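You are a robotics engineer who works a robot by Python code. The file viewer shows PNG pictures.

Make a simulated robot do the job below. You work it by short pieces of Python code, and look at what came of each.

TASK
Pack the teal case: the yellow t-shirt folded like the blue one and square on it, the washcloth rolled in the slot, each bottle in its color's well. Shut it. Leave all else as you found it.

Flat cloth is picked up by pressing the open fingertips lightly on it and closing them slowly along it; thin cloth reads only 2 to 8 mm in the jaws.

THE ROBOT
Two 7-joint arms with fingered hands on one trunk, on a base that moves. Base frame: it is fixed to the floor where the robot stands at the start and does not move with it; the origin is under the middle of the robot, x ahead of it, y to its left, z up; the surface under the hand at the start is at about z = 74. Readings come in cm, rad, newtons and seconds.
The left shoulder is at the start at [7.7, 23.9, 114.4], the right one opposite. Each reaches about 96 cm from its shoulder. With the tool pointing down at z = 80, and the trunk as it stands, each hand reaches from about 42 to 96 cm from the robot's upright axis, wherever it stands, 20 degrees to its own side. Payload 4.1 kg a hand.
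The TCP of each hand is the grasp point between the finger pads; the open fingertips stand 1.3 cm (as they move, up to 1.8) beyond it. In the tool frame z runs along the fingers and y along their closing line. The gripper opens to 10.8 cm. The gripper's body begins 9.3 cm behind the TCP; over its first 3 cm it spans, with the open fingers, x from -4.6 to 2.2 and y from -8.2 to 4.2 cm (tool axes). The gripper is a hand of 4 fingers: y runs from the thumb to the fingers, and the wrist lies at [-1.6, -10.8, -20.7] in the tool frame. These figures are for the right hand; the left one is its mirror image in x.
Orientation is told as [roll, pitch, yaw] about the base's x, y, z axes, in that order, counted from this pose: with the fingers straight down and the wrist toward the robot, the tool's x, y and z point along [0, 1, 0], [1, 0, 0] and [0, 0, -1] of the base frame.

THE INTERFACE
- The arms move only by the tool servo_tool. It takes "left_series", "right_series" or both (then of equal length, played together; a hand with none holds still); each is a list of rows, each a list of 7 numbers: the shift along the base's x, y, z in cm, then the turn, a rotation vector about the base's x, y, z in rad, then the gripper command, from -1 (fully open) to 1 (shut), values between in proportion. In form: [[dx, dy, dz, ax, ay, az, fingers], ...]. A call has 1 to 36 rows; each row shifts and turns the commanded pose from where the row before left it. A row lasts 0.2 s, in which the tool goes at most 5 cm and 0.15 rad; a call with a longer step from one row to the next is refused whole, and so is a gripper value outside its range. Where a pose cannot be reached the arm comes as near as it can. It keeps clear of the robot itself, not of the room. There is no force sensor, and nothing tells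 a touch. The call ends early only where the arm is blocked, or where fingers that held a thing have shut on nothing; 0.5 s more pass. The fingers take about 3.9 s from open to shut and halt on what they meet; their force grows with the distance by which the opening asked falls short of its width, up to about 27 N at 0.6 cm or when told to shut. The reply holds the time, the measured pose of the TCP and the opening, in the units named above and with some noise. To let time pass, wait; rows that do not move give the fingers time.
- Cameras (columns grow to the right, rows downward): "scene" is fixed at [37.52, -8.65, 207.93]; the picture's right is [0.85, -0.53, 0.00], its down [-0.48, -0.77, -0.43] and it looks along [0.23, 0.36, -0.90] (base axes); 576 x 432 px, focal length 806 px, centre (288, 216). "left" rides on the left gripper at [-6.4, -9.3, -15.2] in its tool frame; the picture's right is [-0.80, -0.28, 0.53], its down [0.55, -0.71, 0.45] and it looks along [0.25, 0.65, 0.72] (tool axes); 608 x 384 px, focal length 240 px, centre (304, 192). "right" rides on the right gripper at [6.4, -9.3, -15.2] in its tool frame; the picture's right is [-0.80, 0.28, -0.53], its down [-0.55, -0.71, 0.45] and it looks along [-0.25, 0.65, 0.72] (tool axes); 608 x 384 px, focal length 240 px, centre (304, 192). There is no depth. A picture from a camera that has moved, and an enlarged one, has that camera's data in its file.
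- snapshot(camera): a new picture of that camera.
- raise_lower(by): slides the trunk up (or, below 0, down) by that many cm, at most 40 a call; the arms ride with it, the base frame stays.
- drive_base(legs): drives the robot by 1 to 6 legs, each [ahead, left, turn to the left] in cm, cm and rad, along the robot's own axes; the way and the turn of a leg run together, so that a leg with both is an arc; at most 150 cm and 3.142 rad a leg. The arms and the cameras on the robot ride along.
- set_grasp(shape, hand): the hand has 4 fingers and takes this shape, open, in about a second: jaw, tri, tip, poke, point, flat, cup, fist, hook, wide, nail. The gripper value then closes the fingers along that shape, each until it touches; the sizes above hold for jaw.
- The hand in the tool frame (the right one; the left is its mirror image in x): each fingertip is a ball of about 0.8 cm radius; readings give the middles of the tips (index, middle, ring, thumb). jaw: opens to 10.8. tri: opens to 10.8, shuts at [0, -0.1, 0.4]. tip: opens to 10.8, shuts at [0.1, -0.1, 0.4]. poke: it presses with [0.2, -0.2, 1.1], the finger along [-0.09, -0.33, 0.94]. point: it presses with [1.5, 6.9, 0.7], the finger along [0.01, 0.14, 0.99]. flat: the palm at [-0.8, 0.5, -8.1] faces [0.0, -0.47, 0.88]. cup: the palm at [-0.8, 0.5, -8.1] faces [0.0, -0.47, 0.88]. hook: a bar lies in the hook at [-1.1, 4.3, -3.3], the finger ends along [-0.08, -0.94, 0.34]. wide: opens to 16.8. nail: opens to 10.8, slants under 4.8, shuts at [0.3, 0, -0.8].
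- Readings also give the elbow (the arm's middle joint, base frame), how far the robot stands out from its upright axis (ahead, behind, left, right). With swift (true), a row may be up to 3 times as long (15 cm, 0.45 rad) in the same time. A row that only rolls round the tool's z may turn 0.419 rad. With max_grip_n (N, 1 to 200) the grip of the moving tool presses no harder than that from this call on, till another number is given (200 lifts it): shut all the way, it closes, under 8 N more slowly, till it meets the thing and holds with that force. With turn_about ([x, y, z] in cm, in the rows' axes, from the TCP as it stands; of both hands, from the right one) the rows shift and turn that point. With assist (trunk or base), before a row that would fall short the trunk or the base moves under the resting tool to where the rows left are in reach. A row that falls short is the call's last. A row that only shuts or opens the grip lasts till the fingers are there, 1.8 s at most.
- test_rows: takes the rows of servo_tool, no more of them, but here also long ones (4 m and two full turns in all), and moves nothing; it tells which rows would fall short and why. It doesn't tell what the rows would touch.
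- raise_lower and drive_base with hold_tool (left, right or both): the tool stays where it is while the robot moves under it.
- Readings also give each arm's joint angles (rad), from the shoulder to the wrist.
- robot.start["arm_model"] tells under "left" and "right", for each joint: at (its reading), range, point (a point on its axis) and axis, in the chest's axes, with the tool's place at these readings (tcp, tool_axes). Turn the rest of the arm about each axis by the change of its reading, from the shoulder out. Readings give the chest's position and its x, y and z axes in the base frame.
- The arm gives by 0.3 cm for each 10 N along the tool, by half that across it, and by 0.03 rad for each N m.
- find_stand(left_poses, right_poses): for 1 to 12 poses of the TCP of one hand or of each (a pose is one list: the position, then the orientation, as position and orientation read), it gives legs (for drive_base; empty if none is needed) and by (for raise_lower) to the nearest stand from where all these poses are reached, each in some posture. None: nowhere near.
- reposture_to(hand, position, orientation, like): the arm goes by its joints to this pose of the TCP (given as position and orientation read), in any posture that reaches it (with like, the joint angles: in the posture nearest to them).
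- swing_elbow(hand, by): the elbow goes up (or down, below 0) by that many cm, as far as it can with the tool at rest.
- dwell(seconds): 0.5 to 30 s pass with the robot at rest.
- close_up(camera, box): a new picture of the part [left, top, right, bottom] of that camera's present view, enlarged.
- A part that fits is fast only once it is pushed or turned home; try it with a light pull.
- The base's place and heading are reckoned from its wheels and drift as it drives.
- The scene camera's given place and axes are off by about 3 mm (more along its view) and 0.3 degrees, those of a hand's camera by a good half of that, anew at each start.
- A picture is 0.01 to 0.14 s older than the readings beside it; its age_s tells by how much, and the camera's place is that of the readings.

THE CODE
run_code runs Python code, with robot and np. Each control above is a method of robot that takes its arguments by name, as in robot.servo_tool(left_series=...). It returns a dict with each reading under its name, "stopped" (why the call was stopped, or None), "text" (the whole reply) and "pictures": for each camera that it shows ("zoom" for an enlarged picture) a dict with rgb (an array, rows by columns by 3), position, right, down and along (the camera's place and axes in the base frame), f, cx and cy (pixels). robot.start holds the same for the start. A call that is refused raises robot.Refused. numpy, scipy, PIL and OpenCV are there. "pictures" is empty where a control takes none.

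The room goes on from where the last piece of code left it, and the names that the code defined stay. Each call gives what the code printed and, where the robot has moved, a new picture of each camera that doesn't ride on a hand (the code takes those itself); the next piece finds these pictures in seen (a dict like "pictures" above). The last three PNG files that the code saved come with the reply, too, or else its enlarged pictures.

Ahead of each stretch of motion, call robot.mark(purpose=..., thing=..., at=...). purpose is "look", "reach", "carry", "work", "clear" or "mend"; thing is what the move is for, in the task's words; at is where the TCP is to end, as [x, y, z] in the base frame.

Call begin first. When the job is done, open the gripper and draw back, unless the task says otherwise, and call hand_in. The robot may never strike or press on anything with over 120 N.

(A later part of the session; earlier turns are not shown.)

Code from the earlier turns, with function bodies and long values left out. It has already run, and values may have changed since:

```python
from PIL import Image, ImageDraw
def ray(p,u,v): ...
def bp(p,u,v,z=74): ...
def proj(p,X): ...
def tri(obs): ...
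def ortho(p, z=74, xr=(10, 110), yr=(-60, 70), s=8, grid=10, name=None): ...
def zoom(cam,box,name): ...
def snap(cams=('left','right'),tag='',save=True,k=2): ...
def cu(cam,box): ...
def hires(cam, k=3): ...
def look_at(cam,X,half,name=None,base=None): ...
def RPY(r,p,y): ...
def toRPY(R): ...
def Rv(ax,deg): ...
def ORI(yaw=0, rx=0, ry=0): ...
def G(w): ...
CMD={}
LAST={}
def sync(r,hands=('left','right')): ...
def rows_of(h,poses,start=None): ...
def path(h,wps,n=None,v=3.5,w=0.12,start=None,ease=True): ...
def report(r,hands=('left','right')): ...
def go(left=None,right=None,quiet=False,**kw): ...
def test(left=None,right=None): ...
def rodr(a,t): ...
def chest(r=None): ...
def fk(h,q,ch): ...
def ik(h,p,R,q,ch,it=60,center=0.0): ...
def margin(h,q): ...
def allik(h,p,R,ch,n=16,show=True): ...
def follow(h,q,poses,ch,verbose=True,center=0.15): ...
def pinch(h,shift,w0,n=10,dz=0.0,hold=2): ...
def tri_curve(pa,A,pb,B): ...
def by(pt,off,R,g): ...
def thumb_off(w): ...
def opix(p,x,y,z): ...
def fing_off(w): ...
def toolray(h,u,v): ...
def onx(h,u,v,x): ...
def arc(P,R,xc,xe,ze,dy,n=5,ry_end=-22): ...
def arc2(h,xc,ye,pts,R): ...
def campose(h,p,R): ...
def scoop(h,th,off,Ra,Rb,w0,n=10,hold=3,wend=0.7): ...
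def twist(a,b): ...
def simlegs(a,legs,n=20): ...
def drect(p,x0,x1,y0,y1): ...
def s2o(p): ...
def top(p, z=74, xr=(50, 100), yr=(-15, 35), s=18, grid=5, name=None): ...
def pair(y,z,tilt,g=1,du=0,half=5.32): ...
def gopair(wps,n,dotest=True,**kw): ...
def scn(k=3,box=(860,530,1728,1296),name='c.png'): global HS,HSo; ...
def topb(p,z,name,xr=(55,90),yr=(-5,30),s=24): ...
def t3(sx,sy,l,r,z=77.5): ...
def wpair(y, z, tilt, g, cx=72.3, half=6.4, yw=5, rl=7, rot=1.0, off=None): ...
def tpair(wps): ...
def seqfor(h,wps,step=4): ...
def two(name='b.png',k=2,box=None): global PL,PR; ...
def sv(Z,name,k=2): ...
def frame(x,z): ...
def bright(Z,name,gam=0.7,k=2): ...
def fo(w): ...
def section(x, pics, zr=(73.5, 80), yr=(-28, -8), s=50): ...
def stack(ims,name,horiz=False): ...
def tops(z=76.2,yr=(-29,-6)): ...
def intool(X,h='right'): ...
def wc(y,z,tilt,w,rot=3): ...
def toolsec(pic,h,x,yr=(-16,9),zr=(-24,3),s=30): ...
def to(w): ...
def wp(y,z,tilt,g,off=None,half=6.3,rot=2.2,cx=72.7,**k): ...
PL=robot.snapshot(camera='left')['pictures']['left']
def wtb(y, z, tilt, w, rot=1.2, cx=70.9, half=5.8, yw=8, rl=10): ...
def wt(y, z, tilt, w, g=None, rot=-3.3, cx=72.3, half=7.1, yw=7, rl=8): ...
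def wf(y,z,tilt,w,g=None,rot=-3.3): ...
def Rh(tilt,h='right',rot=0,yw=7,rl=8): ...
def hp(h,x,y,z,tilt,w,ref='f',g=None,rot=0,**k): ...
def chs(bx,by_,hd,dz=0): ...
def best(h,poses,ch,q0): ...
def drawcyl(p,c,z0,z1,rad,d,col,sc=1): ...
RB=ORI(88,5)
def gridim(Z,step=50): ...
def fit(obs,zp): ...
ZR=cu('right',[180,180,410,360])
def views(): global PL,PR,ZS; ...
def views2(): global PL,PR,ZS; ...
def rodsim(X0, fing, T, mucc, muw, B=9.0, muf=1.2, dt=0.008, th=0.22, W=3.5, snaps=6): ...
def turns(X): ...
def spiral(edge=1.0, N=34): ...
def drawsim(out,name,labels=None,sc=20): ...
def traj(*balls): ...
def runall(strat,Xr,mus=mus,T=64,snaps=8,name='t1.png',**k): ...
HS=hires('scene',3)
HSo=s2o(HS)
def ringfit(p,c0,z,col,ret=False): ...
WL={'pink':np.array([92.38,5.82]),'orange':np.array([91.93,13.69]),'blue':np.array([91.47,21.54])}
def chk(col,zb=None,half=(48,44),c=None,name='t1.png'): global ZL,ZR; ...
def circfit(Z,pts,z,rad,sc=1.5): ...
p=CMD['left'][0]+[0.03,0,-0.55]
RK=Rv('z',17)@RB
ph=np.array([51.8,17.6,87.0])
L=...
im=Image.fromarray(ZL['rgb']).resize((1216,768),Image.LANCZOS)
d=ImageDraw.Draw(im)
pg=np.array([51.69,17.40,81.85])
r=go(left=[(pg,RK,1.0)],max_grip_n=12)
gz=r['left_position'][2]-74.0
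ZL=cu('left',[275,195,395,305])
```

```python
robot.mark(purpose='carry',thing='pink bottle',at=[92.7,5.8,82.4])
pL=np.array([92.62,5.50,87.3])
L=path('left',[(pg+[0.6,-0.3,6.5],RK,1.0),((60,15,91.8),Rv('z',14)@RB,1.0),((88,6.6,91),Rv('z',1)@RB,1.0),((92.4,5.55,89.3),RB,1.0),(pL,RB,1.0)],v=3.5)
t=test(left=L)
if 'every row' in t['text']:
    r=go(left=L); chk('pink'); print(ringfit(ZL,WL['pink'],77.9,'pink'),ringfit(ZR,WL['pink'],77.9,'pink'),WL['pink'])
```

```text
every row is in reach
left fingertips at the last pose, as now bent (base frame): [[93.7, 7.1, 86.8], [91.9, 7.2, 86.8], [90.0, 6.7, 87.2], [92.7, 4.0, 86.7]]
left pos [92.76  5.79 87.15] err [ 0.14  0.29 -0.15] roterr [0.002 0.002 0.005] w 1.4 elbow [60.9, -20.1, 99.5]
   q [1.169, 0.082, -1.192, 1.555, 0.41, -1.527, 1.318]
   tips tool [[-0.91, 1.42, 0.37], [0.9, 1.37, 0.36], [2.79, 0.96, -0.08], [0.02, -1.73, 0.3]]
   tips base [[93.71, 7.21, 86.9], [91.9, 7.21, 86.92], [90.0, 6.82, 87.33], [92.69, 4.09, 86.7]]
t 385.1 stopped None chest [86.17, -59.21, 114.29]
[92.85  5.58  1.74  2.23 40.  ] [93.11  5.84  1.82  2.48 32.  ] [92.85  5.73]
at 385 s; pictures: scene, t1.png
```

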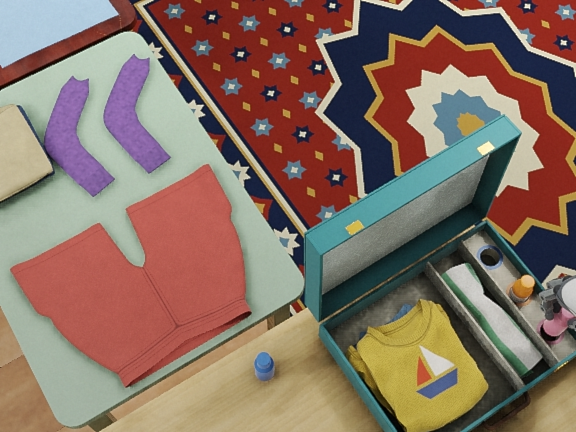

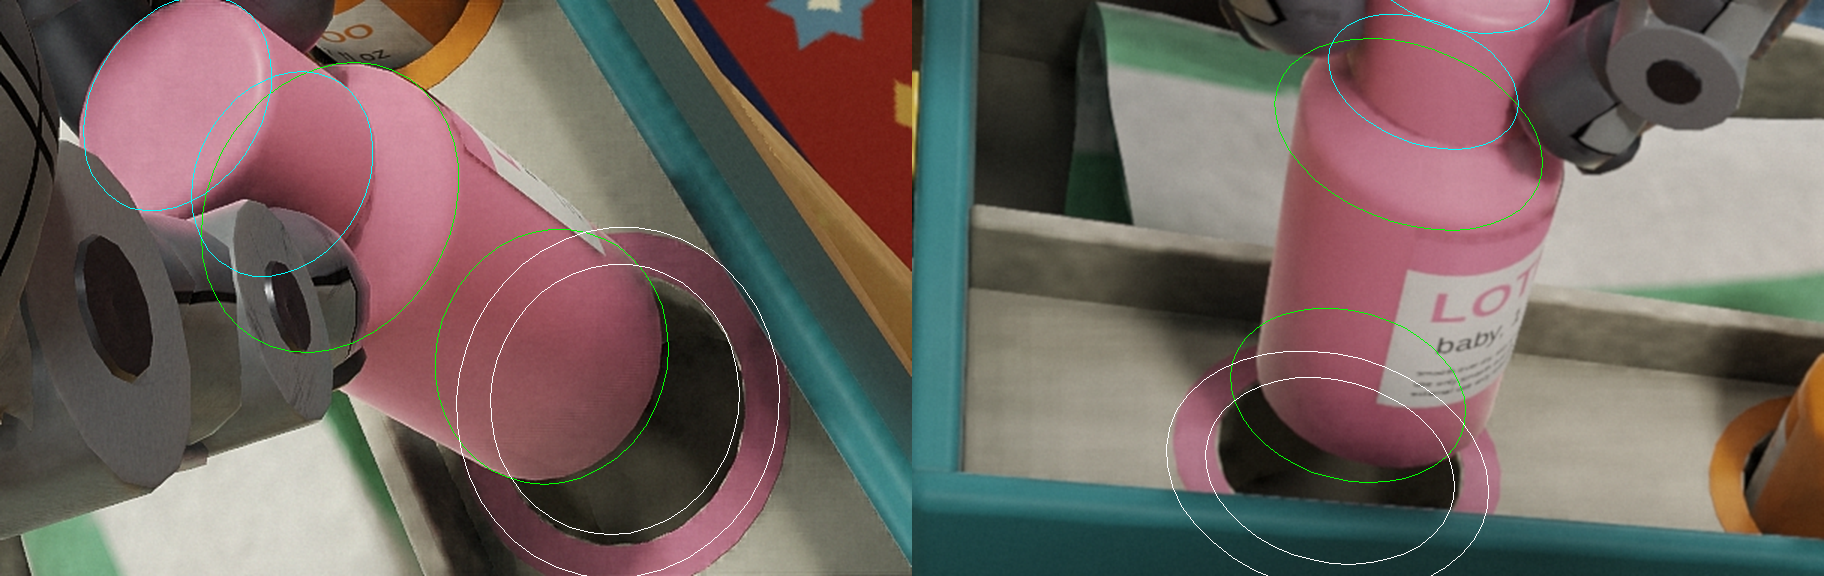

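```python
p1=CMD['left'][0]+[0.05,-0.2,0]; WL['pink']=np.array([92.85,5.58])
L=path('left',[(np.r_[p1[:2],86.3],RB,1.0),(np.r_[p1[:2],82.7],RB,1.0)],v=0.9)
r=go(left=L); chk('pink')
```

```text
left pos [92.76  5.57 82.55] err [ 0.09  0.27 -0.15] roterr [ 0.002 -0.     0.005] w 1.4 elbow [60.8, -21.2, 97.4]
   q [1.115, 0.075, -1.253, 1.511, 0.358, -1.456, 1.346]
   tips tool [[-0.91, 1.42, 0.37], [0.9, 1.37, 0.36], [2.79, 0.96, -0.08], [0.02, -1.73, 0.3]]
   tips base [[93.71, 6.99, 82.3], [91.9, 6.99, 82.32], [90.0, 6.6, 82.72], [92.69, 3.87, 82.1]]
t 387.2 stopped None chest [86.17, -59.21, 114.3]
at 387 s; pictures: scene, t1.png
```

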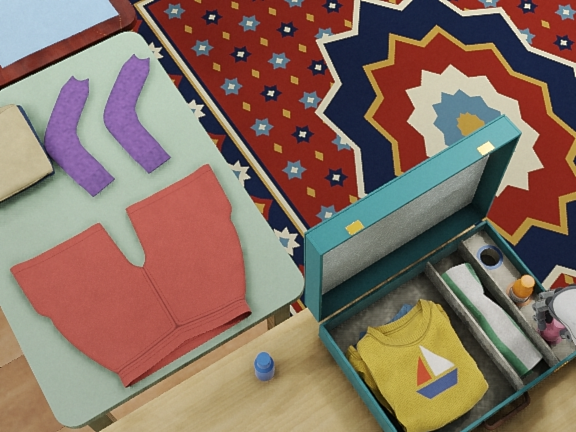

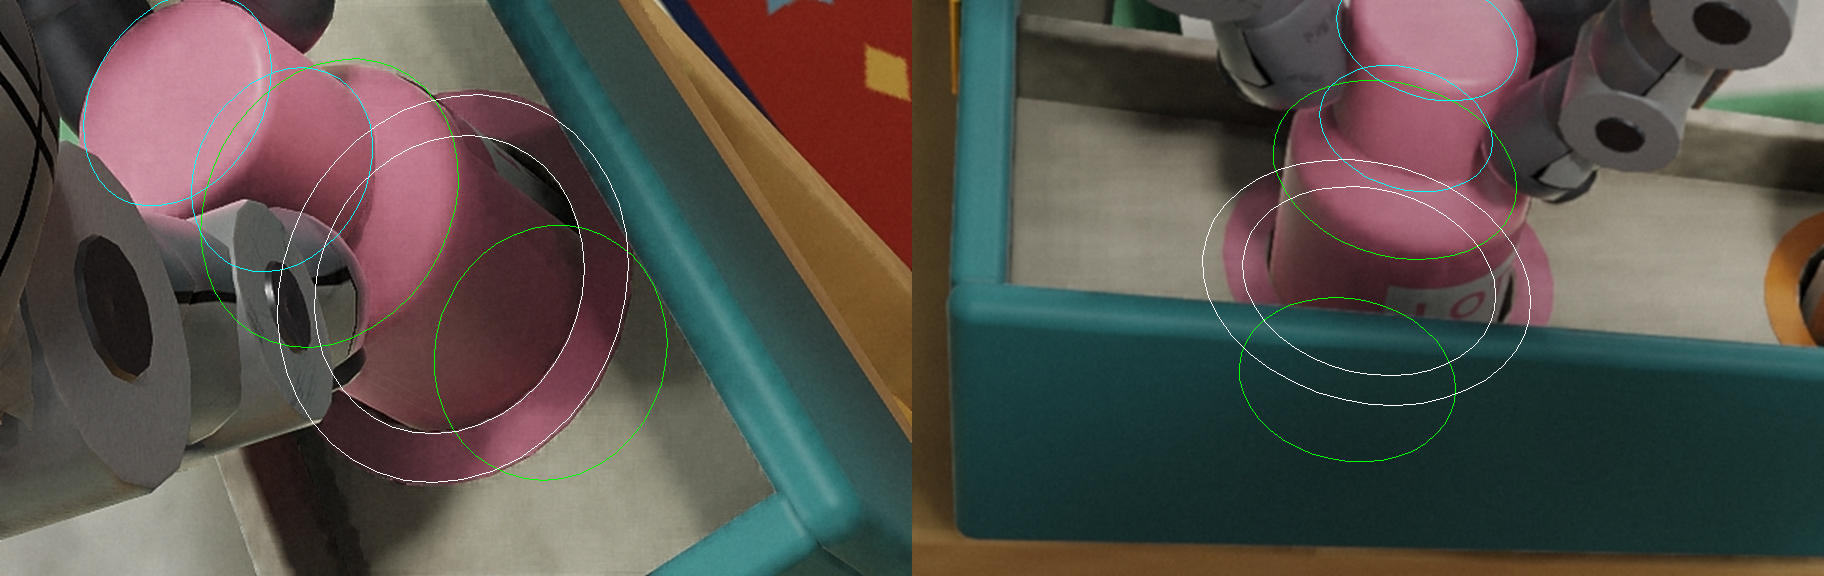

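```python
p=CMD['left'][0].copy()
robot.mark(purpose='clear',thing='pink bottle',at=[92.7,5.5,87])
go(left=[(p,RB,G(3.0))],quiet=True)
ph=np.array([48.15,23.85,86.6])
L=path('left',[(p+[0,0,4.5],RB,G(3.6)),((86,6.5,89.5),Rv('z',2)@RB,G(4)),((56,16.5,89.5),Rv('z',14)@RB,G(4)),((49,22.5,88.2),RK,G(4)),(ph,RK,G(4))],v=3.8)
t=test(left=L)
robot.mark(purpose='reach',thing='blue bottle',at=[48.25,24.1,81.6])
if 'every row' in t['text']:
    r=go(left=L)
    ZL=cu('left',[285,200,405,310]); im=Image.fromarray(ZL['rgb']).resize((1216,768),Image.LANCZOS); d=ImageDraw.Draw(im)
    c=(48.25,24.15); drawcyl(ZL,c,74.25,79.7,1.55,d,(255,255,0),2); drawcyl(ZL,c,80.5,82.45,1.08,d,(0,255,0),2); im.save('t1.png')
```

```text
every row is in reach
left fingertips at the last pose, as now bent (base frame): [[48.5, 26.6, 86.2], [46.8, 26.1, 86.2], [45.0, 25.6, 86.6], [48.8, 21.8, 85.9]]
left pos [48.22 24.09 86.39] err [ 0.07  0.24 -0.21] roterr [-0.006  0.002  0.001] w 4.12 elbow [45.7, -21.9, 104.6]
   q [1.178, 0.497, -0.984, 0.958, 0.696, -1.007, 0.812]
   tips tool [[-0.92, 2.83, 0.4], [1.0, 2.81, 0.31], [2.81, 2.89, 0.1], [0.19, -2.73, 0.33]]
   tips base [[48.37, 27.08, 86.22], [46.52, 26.56, 86.32], [44.76, 26.15, 86.55], [48.73, 21.44, 85.84]]
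t 392.9 stopped None chest [86.02, -59.16, 114.29]
at 393 s; pictures: scene, t1.png
```

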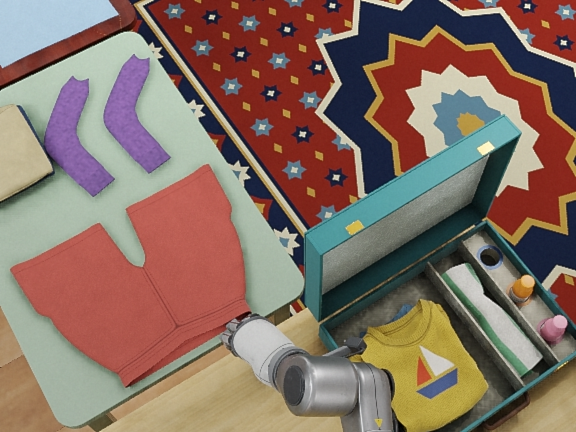

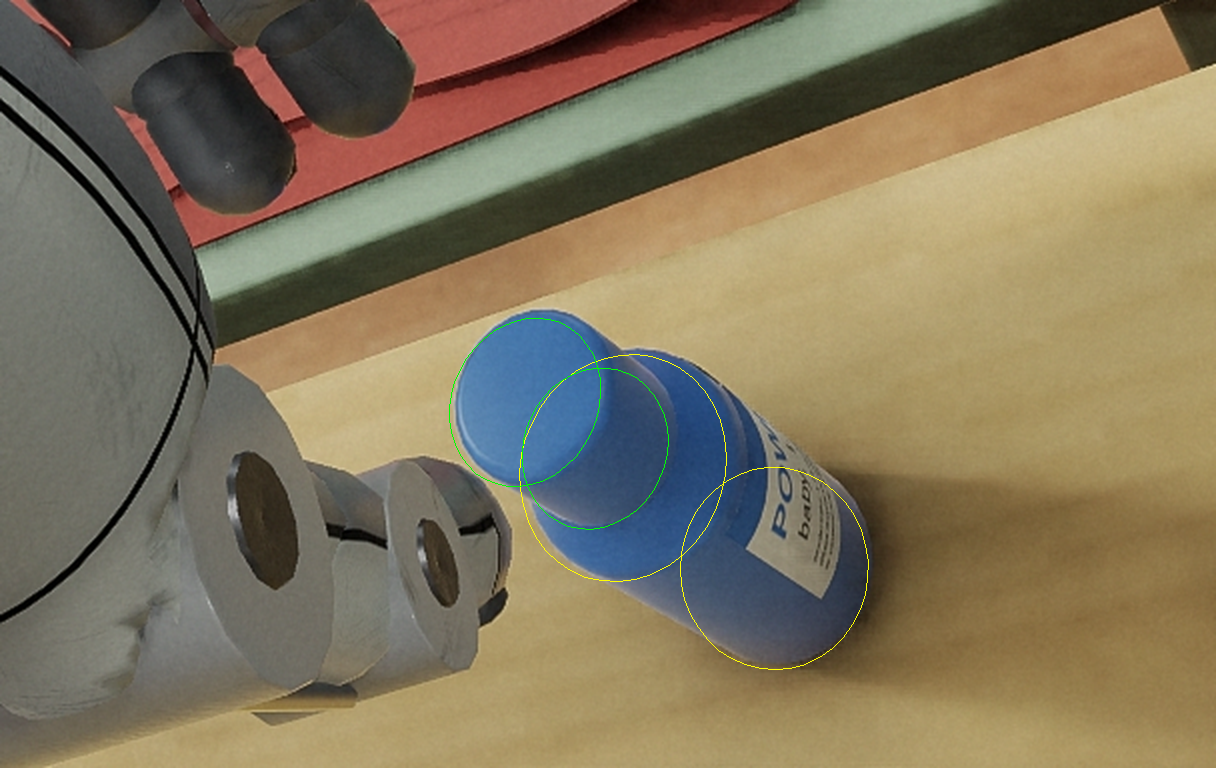

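```python
pg=np.array([48.26,23.9,81.85])
go(left=path('left',[(pg,RK,G(3.3))],v=2.0),quiet=True)
r=go(left=[(pg,RK,1.0)],max_grip_n=12)
WL['blue']=np.array([91.97,21.42]); pL=np.array([91.80,21.12,87.3])
L=path('left',[(pg+[0.3,-1.5,5],RK,1.0),((53,17,90.5),Rv('z',15)@RB,1.0),((62,15.5,91.8),Rv('z',12)@RB,1.0),((87,20,90.8),Rv('z',1)@RB,1.0),((91.6,21.05,89.3),RB,1.0),(pL,RB,1.0)],v=3.5)
t=test(left=L)
if 'every row' in t['text'] and 1.2<r['left_gripper_width']<2.3:
    robot.mark(purpose='carry',thing='blue bottle',at=[91.9,21.4,82.4])
    r=go(left=L); chk('blue'); print(ringfit(ZL,WL['blue'],77.9,'blue'),ringfit(ZR,WL['blue'],77.9,'blue'),WL['blue']); PR=hires('right',2); Image.fromarray(PR['rgb']).save('r.png')
```

```text
left pos [48.37 24.13 81.7 ] err [ 0.11  0.23 -0.15] roterr [-0.003  0.003  0.002] w 1.49 elbow [46.9, -22.0, 102.7]
   q [1.145, 0.457, -1.031, 0.88, 0.675, -0.913, 0.834]
   tips tool [[-0.93, 1.66, 0.48], [1.01, 1.52, 0.44], [2.83, 1.16, 0.12], [0.01, -1.48, 0.3]]
   tips base [[48.82, 26.01, 81.36], [46.99, 25.36, 81.4], [45.33, 24.52, 81.7], [48.74, 22.73, 81.28]]
t 395.7 stopped None chest [86.04, -59.17, 114.29]
every row is in reach
left fingertips at the last pose, as now bent (base frame): [[92.9, 23.0, 86.8], [91.0, 22.9, 86.9], [89.2, 22.6, 87.1], [91.9, 19.9, 86.7]]
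left pos [91.91 21.35 87.12] err [ 0.11  0.23 -0.18] roterr [-0.    -0.005  0.003] w 1.53 elbow [69.6, -18.1, 108.2]
   q [1.461, -0.082, -1.335, 0.759, 0.78, -0.997, 1.108]
   tips tool [[-0.9, 1.55, 0.41], [1.01, 1.52, 0.44], [2.83, 1.16, 0.12], [0.01, -1.48, 0.3]]
   tips base [[92.86, 22.9, 86.85], [90.95, 22.93, 86.81], [89.12, 22.61, 87.1], [91.85, 19.9, 86.69]]
t 400.2 stopped None chest [86.19, -59.17, 114.4]
[91.93 21.89  2.    2.55 38.  ] [91.64 21.69  1.73  2.26 24.  ] [91.97 21.42]
at 400 s; pictures: scene, t1.png, r.png
```

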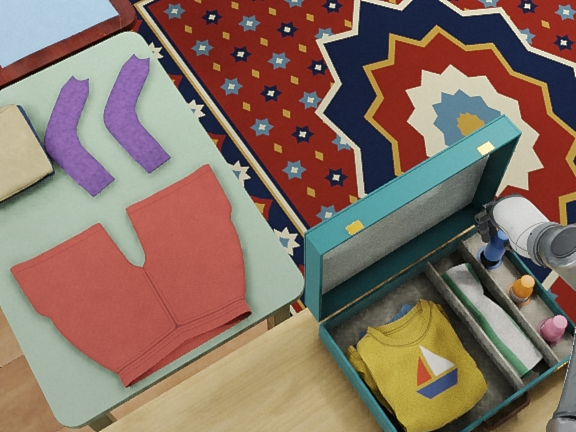

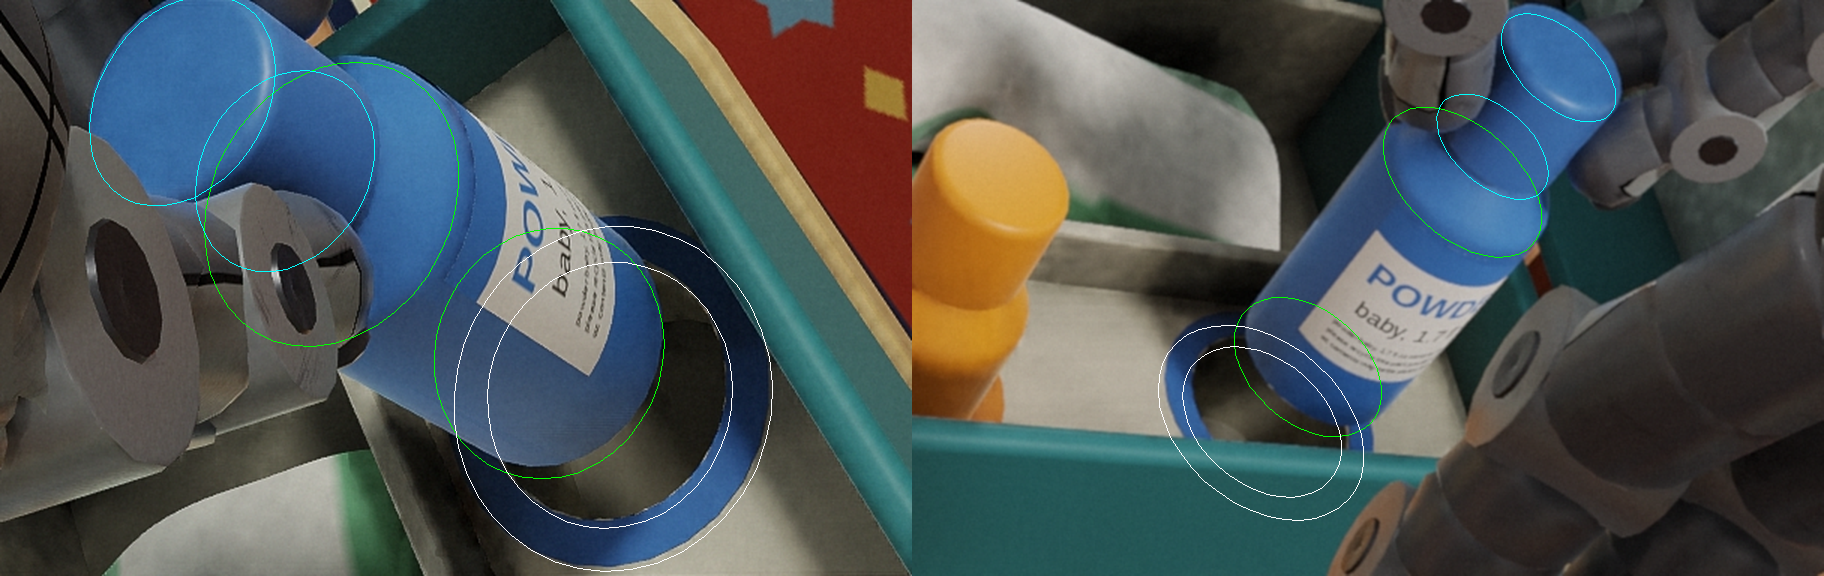

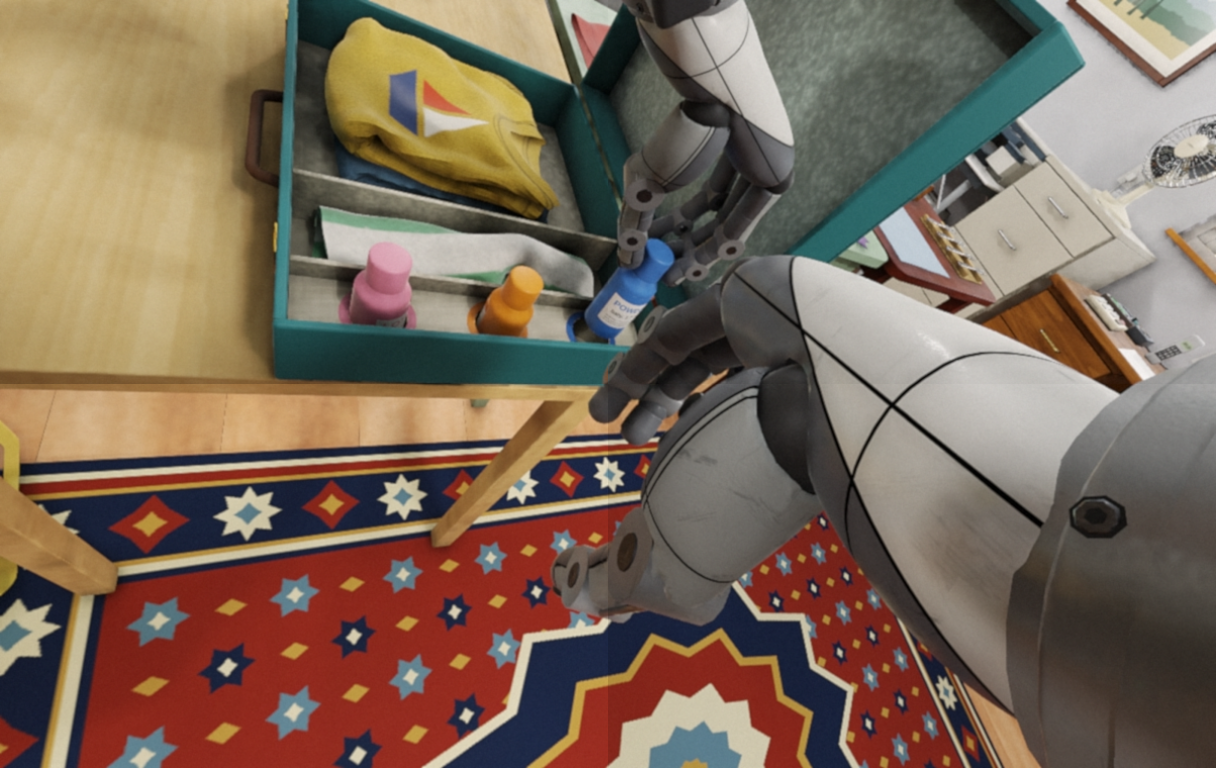

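```python
p1=CMD['left'][0]+[0,-0.04,0]
L=path('left',[(np.r_[p1[:2],86.3],RB,1.0),(np.r_[p1[:2],82.75],RB,1.0)],v=0.9)
r=go(left=L); chk('blue'); two(); scn()
```

```text
left pos [91.94 21.27 82.65] err [ 0.14  0.19 -0.1 ] roterr [-0.    -0.005  0.003] w 1.58 elbow [70.6, -18.3, 108.6]
   q [1.503, -0.103, -1.639, 0.703, 0.97, -0.834, 1.227]
   tips tool [[-0.9, 1.55, 0.41], [1.01, 1.52, 0.44], [2.83, 1.16, 0.12], [-0.04, -1.61, 0.37]]
   tips base [[92.89, 22.82, 82.38], [90.98, 22.85, 82.34], [89.15, 22.53, 82.63], [91.93, 19.7, 82.14]]
t 402.3 stopped None chest [86.19, -59.18, 114.47]
at 402 s; pictures: scene, l.png, r.png, c.png
```

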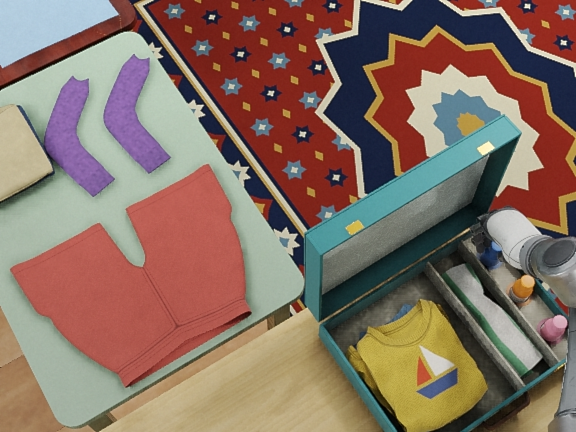

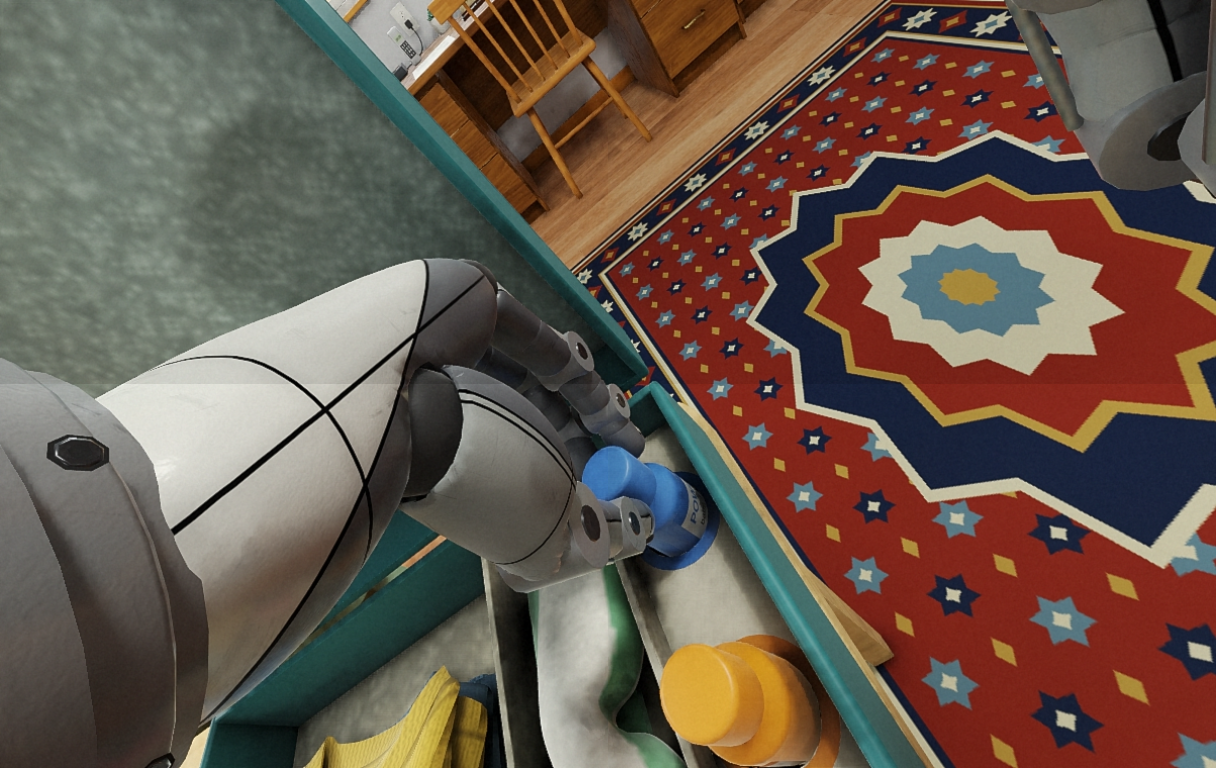

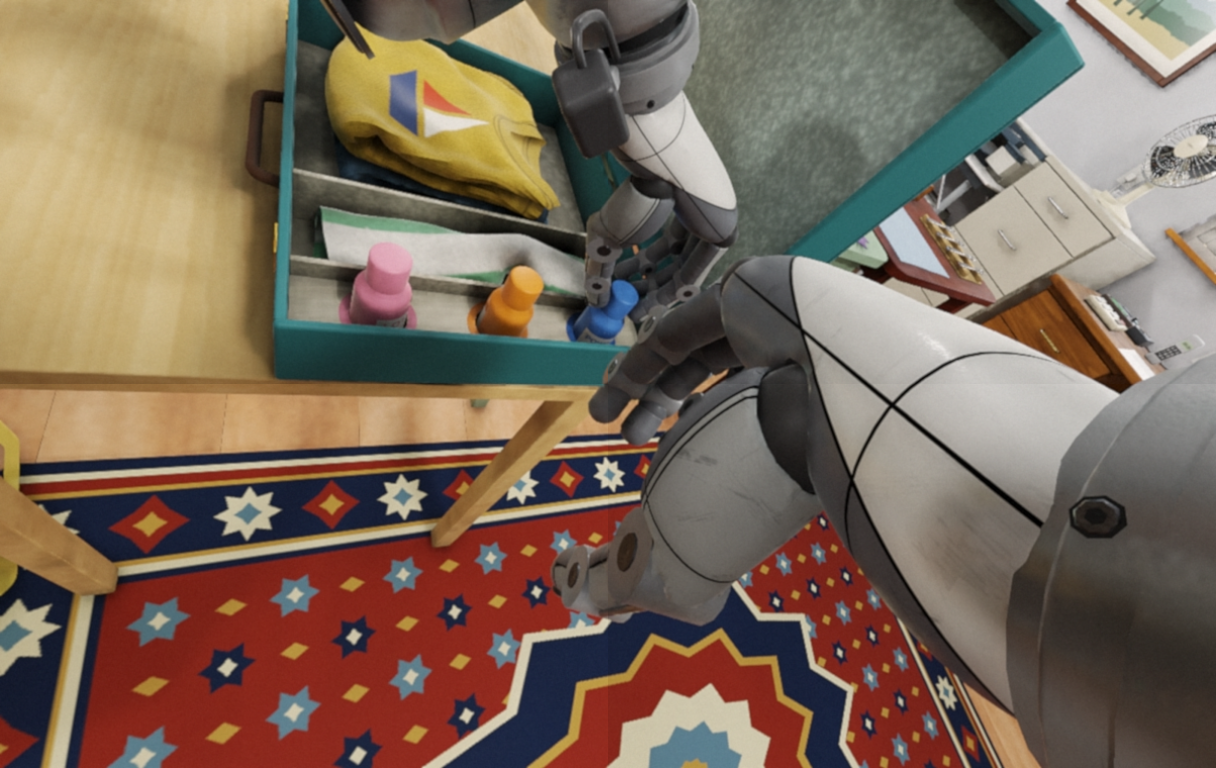

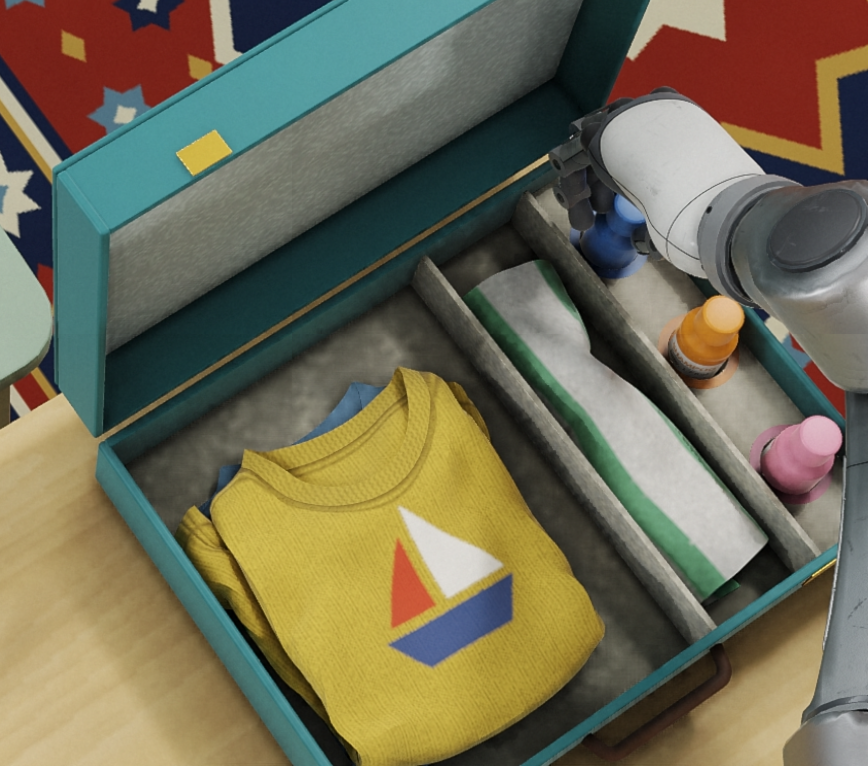

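```python
p=CMD['left'][0].copy()
robot.mark(purpose='clear',thing='blue bottle',at=[57,-8,88])
go(left=[(p,RB,G(2.7))],quiet=True)
RLp=ORI(85,25)
L=path('left',[(p+[0,-0.1,4.3],RB,G(2.9)),((85,16,90.5),RB,G(4)),((66,-1,91),ORI(87,15),G(7)),((56,-8,86),RLp,G(9))],v=3.8)
t=test(left=L)
if 'every row' in t['text']:
    r=go(left=L); two(); scn()
```

```text
every row is in reach
left fingertips at the last pose, as now bent (base frame): [[57.2, -5.6, 86.3], [55.3, -5.6, 86.4], [53.5, -5.5, 86.8], [55.9, -9.5, 84.7]]
left pos [56.14 -7.79 85.86] err [ 0.14  0.21 -0.14] roterr [-0.004 -0.003 -0.001] w 9.25 elbow [26.4, -40.2, 112.7]
   q [1.103, 1.237, -1.777, 2.3, -0.281, -1.011, 1.864]
   tips tool [[-0.88, 5.25, 0.45], [1.03, 5.21, 0.43], [2.65, 5.39, 0.01], [0.6, -5.3, 0.32]]
   tips base [[57.47, -2.92, 87.62], [55.57, -2.82, 87.68], [53.97, -2.7, 88.19], [55.08, -12.4, 83.38]]
t 408.3 stopped None chest [86.0, -59.27, 114.46]
at 408 s; pictures: scene, l.png, r.png, c.png
```

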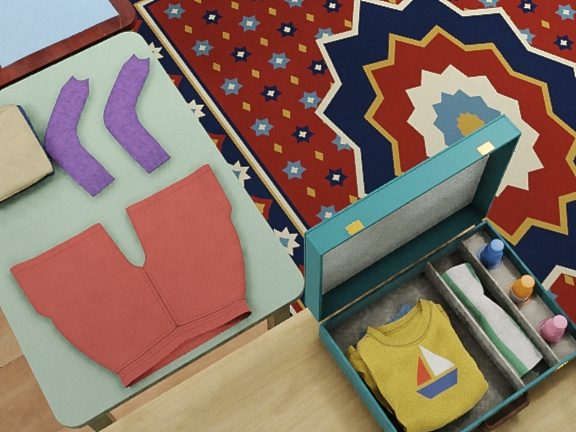

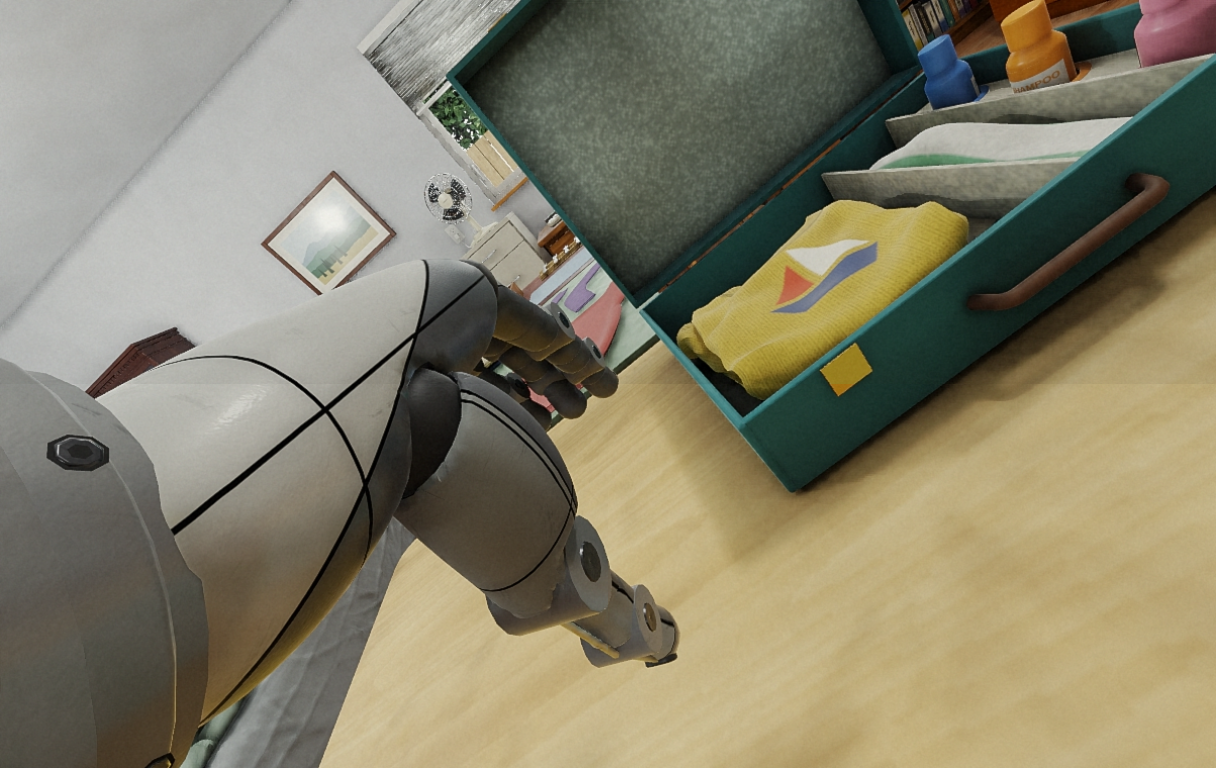

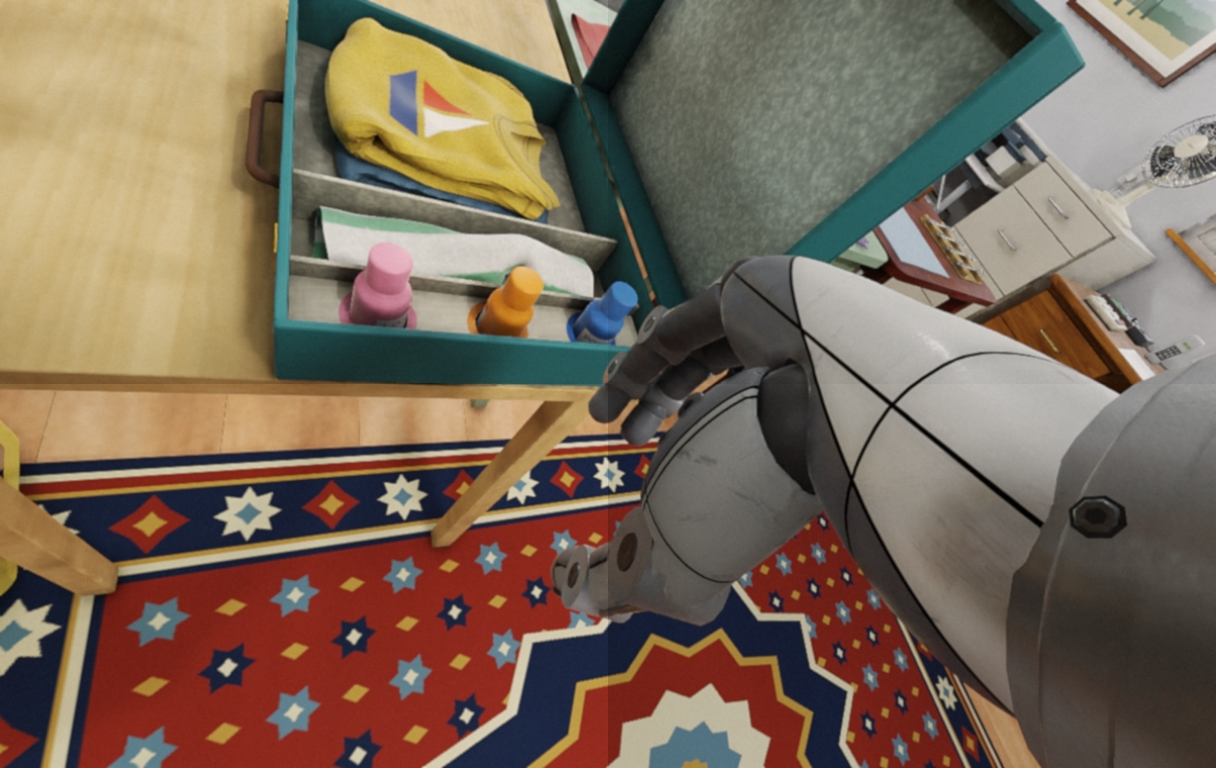

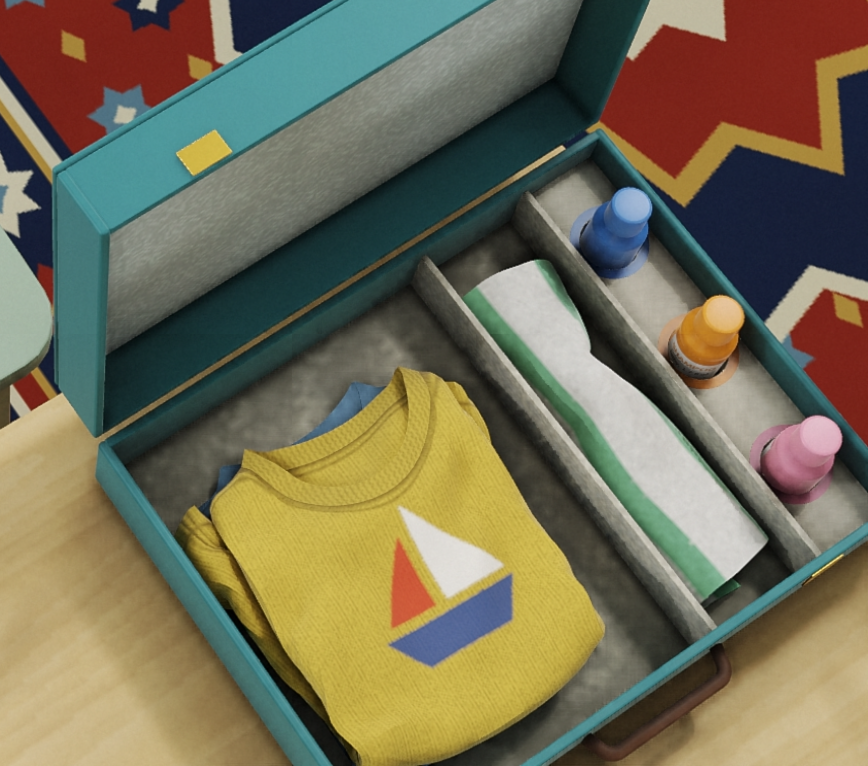

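```python
im=Image.fromarray(HS['rgb']); 
a=im.crop((1420,310,1620,460)).resize((800,600),Image.LANCZOS); b=im.crop((880,660,1080,810)).resize((800,600),Image.LANCZOS); stack([a,b],'t1.png',True)
ZR1=cu('right',[490,0,570,50]); ZL1=cu('left',[200,15,280,65]); ZL2=cu('left',[295,130,375,180]); ZL3=cu('left',[345,185,425,250])
stack([Image.fromarray(ZR1['rgb']),Image.fromarray(ZL1['rgb'])],'t2.png',True); stack([Image.fromarray(ZL2['rgb']),Image.fromarray(ZL3['rgb'])],'t3.png',True)
```

```text
at 408 s; pictures: t1.png, t2.png, t3.png
```

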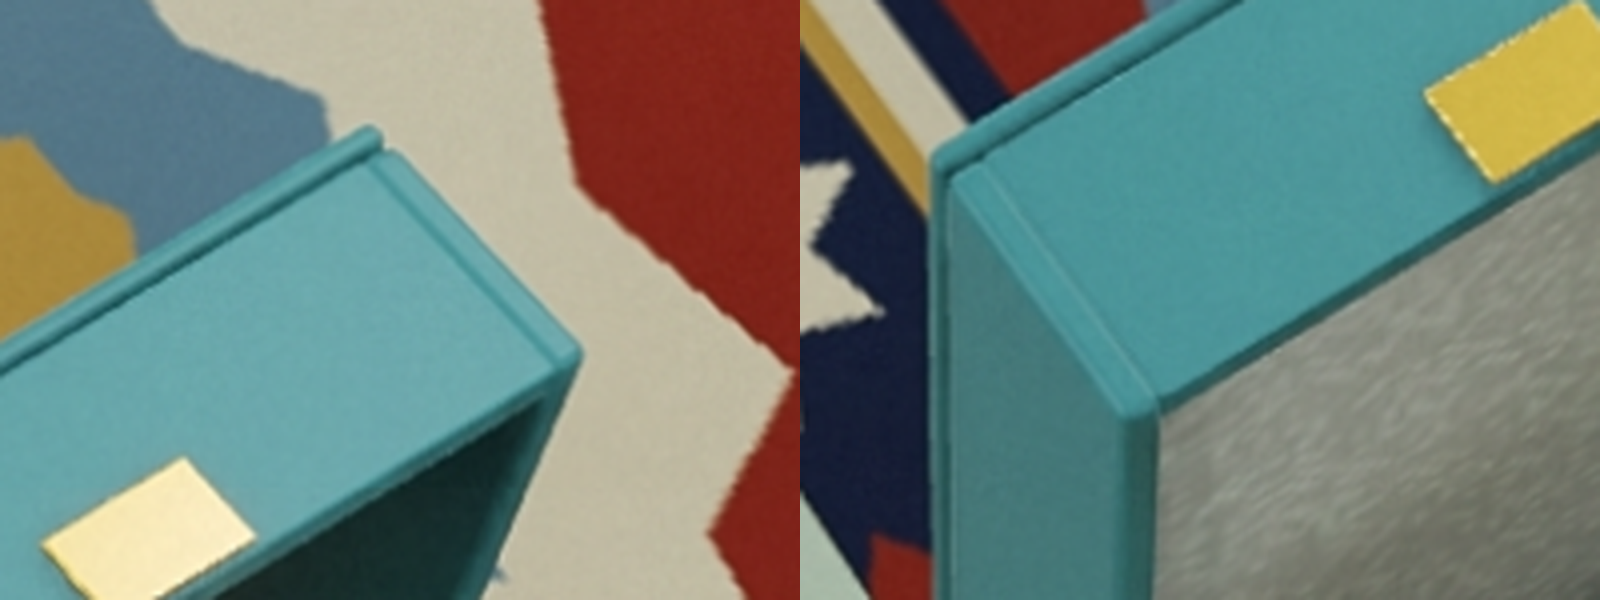

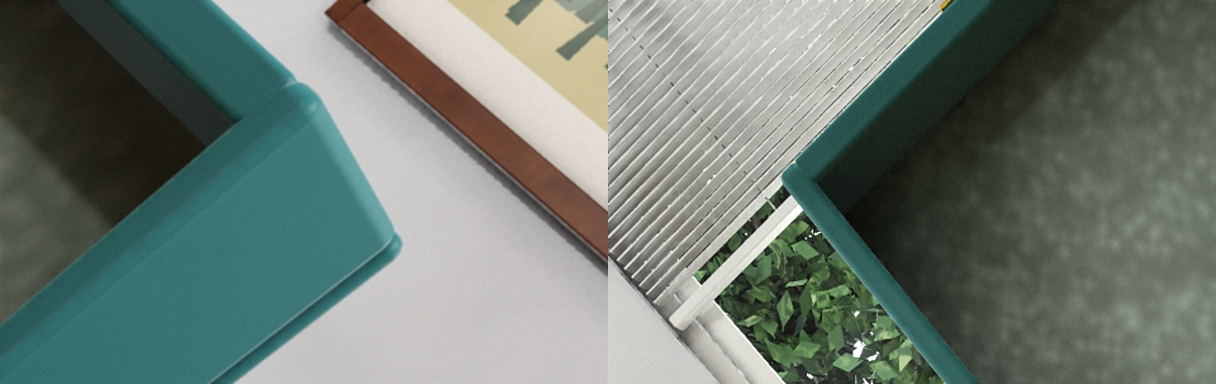

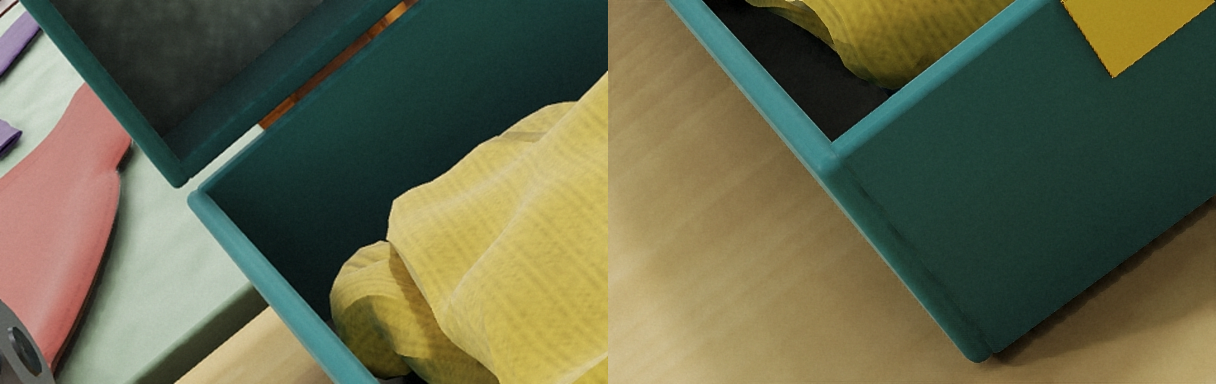

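```python
print('TR rim',tri([(HSo,1420+580/4,310+355/4),(ZR1,306,88)]))
print('TR outer',tri([(HSo,1420+373/4,310+128/4),(ZR1,401,245)]))
print('TL rim',tri([(HSo,880+(1122-800)/4,660+415/4),(ZL1,784-608,178)]))
print('TL outer',[np.round(bp(HSo,880+(935-800)/4,660+155/4,z),2) for z in (107,107.3)])
print('lid BL',tri([(HSo,860+97,530+436),(ZL2,177,187)]))
print('base HL',tri([(HSo,860+98,530+444),(ZL2,190,198)]))
print('base FL',tri([(ZL3,828-608,177),(PR,293,-1)]),[np.round(bp(ZL3,828-608,177,z),2) for z in (79.9,80.2)],bp(ZL3,980-608,363,74.05))
print('base FR',[np.round(bp(PR,276,324,z),2) for z in (79.9,80.2)],np.round(bp(PR,278,378,74.1),2))
print('base HR',[np.round(bp(HSo,860+598,530+131,z),2) for z in (79.9,80.2)],'lid BR',np.round(bp(HSo,860+599,530+124,80.5),2))
print('caps',tri([(HSo,860+820,530+434),(PR,389,259)]),tri([(HSo,860+722,530+313),(PR,526,280),(PL,1021,11)]),tri([(HSo,860+630,530+205),(PR,624,294),(PL,933,45)]))
```

```text
TR rim (array([ 94.12157894,  28.69999945, 107.22164764]), [array([-0.6,  1.1]), array([ 5.2, -0. ])])
TR outer (array([ 94.01562834,  32.66100599, 107.05111398]), [array([-0.4,  0.5]), array([1.8, 0. ])])
TL rim (array([ 59.09905224,  26.95714804, 107.05364773]), [array([ 2. , -1.3]), array([-2.6,  4.6])])
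TL outer [array([ 58.79,  30.8 , 107.  ]), array([ 58.72,  30.68, 107.3 ])]
lid BL (array([59.24670242, 25.83910746, 80.25398077]), [array([ 0.3, -0.3]), array([-0.7,  0.9])])
base HL (array([59.24541455, 25.54366548, 79.83707067]), [array([ 1.8, -1.5]), array([-3.,  4.])])
base FL (array([61.10698748, -0.89441095, 78.83743373]), [array([29.1, 15.3]), array([ 4.7, -5.3])]) [array([60.89, -1.45, 79.9 ]), array([60.91, -1.86, 80.2 ])] [60.90000059 -1.22993767 74.05      ]
base FR [array([95.52,  0.71, 79.9 ]), array([95.72,  0.74, 80.2 ])] [95.51  0.74 74.1 ]
base HR [array([94.2 , 27.29, 79.9 ]), array([94.06, 27.21, 80.2 ])] lid BR [94.23 27.46 80.5 ]
caps (array([92.4459142 ,  5.75205055, 83.07633668]), [array([0.4, 1. ]), array([1. , 0.1])]) (array([92.13902312, 13.88285915, 83.21094716]), [array([2.4, 0.9]), array([0.5, 0.3]), array([-2.4,  1.8])]) (array([91.62035002, 21.66327765, 83.14505439]), [array([2.3, 0.9]), array([-0. ,  0.9]), array([-2.5,  1.2])])
at 408 s; pictures: none, as the robot has not moved
```

```python
CA=3.1; Hh=np.array([84.5,26.98,80.05]); uu=np.array([np.sin(np.radians(CA)),-np.cos(np.radians(CA)),0]); zz=np.array([0,0,1.])
def lidpt(th,a,b):
    t=np.radians(th); return Hh+(a*np.cos(t)-b*np.sin(t))*uu+(a*np.sin(t)+b*np.cos(t))*zz
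def cage(th,phi,s,gt=0.0,gf=0.45,D=None):
    R=Rv('z',CA)@ORI(90,phi); dl=np.radians(90-th-phi)
    T=lidpt(th,26.9,0)-(0.9+gt)*R[:,1]+s*R[:,2]
    bT=-(0.9+gt)*np.cos(dl)-s*np.sin(dl)
    if D is None: D=(4.8+gf-bT)/np.cos(dl)
    w=D-1.6; p=T-R@np.array([-0.25,-D/2,0.3])
    return (p,R,G(w))
sched=[(92.6,3,2.6),(80,12,2.4),(65,22,2.2),(50,31,2.0),(35,39,1.8),(20,46,1.7),(7.5,50,1.6)]
r=LAST['r']; ch=(np.array(r['chest position']),np.array(r['chest axes']).T); qR=r['right_joint angles']
for th,phi,s in sched:
    p,R,g=cage(th,phi,s); print(th,np.round(p,1),round((1-g)*5.4,2),'wrist',np.round(p+R@[-1.6,-10.8,-20.7],1),best('right',[(p,R)],ch,qR))
p0,R0c,g0=cage(92.6,3,2.6,gt=0.8,gf=0.8)
app=path('right',[((103,14,102),Rh(0,'right',rot=35,yw=3,rl=0),G(6)),((89,24.5,112),Rv('z',8)@R0c,g0),(p0+[0,0,5.3],R0c,g0)],v=3.5)
arc=[cage(th,np.interp(-th,[-x[0] for x in sched],[x[1] for x in sched]),np.interp(-th,[-x[0] for x in sched],[x[2] for x in sched])) for th in np.linspace(92.6,7.5,18)]
t=test(right=app+[(p0,R0c,g0)]+arc); print(np.round(p0,2),(1-g0)*5.4)
```

```text
92.6 [ 84.1  30.4 104.7] 4.32 wrist [ 86.3  18.6 124.8] 0.74 j6 q4=1.05
80 [ 84.4  24.8 104.9] 4.47 wrist [ 86.8  10.1 122.9] 0.70 j6 q4=1.52
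65 [ 84.7  18.4 103.5] 4.67 wrist [ 87.3   0.7 118.7] 0.55 j6 q4=1.86
50 [ 85.   12.6 100.4] 4.93 wrist [ 87.7  -7.2 112.6] 0.40 j6 q4=1.99
35 [85.3  7.9 95.9] 5.28 wrist [ 88.  -13.4 105.2] 0.46 j4 q4=2.05
20 [85.5  4.7 90.3] 5.8 wrist [ 88.3 -17.6  96.9] 0.50 j4 q4=2.02
7.5 [85.5  3.4 85.2] 6.54 wrist [ 88.4 -19.3  90.2] 0.61 j4 q4=1.90
every row is in reach
right fingertips at the last pose, as now bent (base frame): [[84.5, 6.1, 87.3], [86.4, 6.2, 87.3], [88.2, 6.0, 87.6], [86.0, 1.6, 82.0]]
[ 84.08  30.14 104.72] 5.471922498037949
at 408 s; pictures: scene
```

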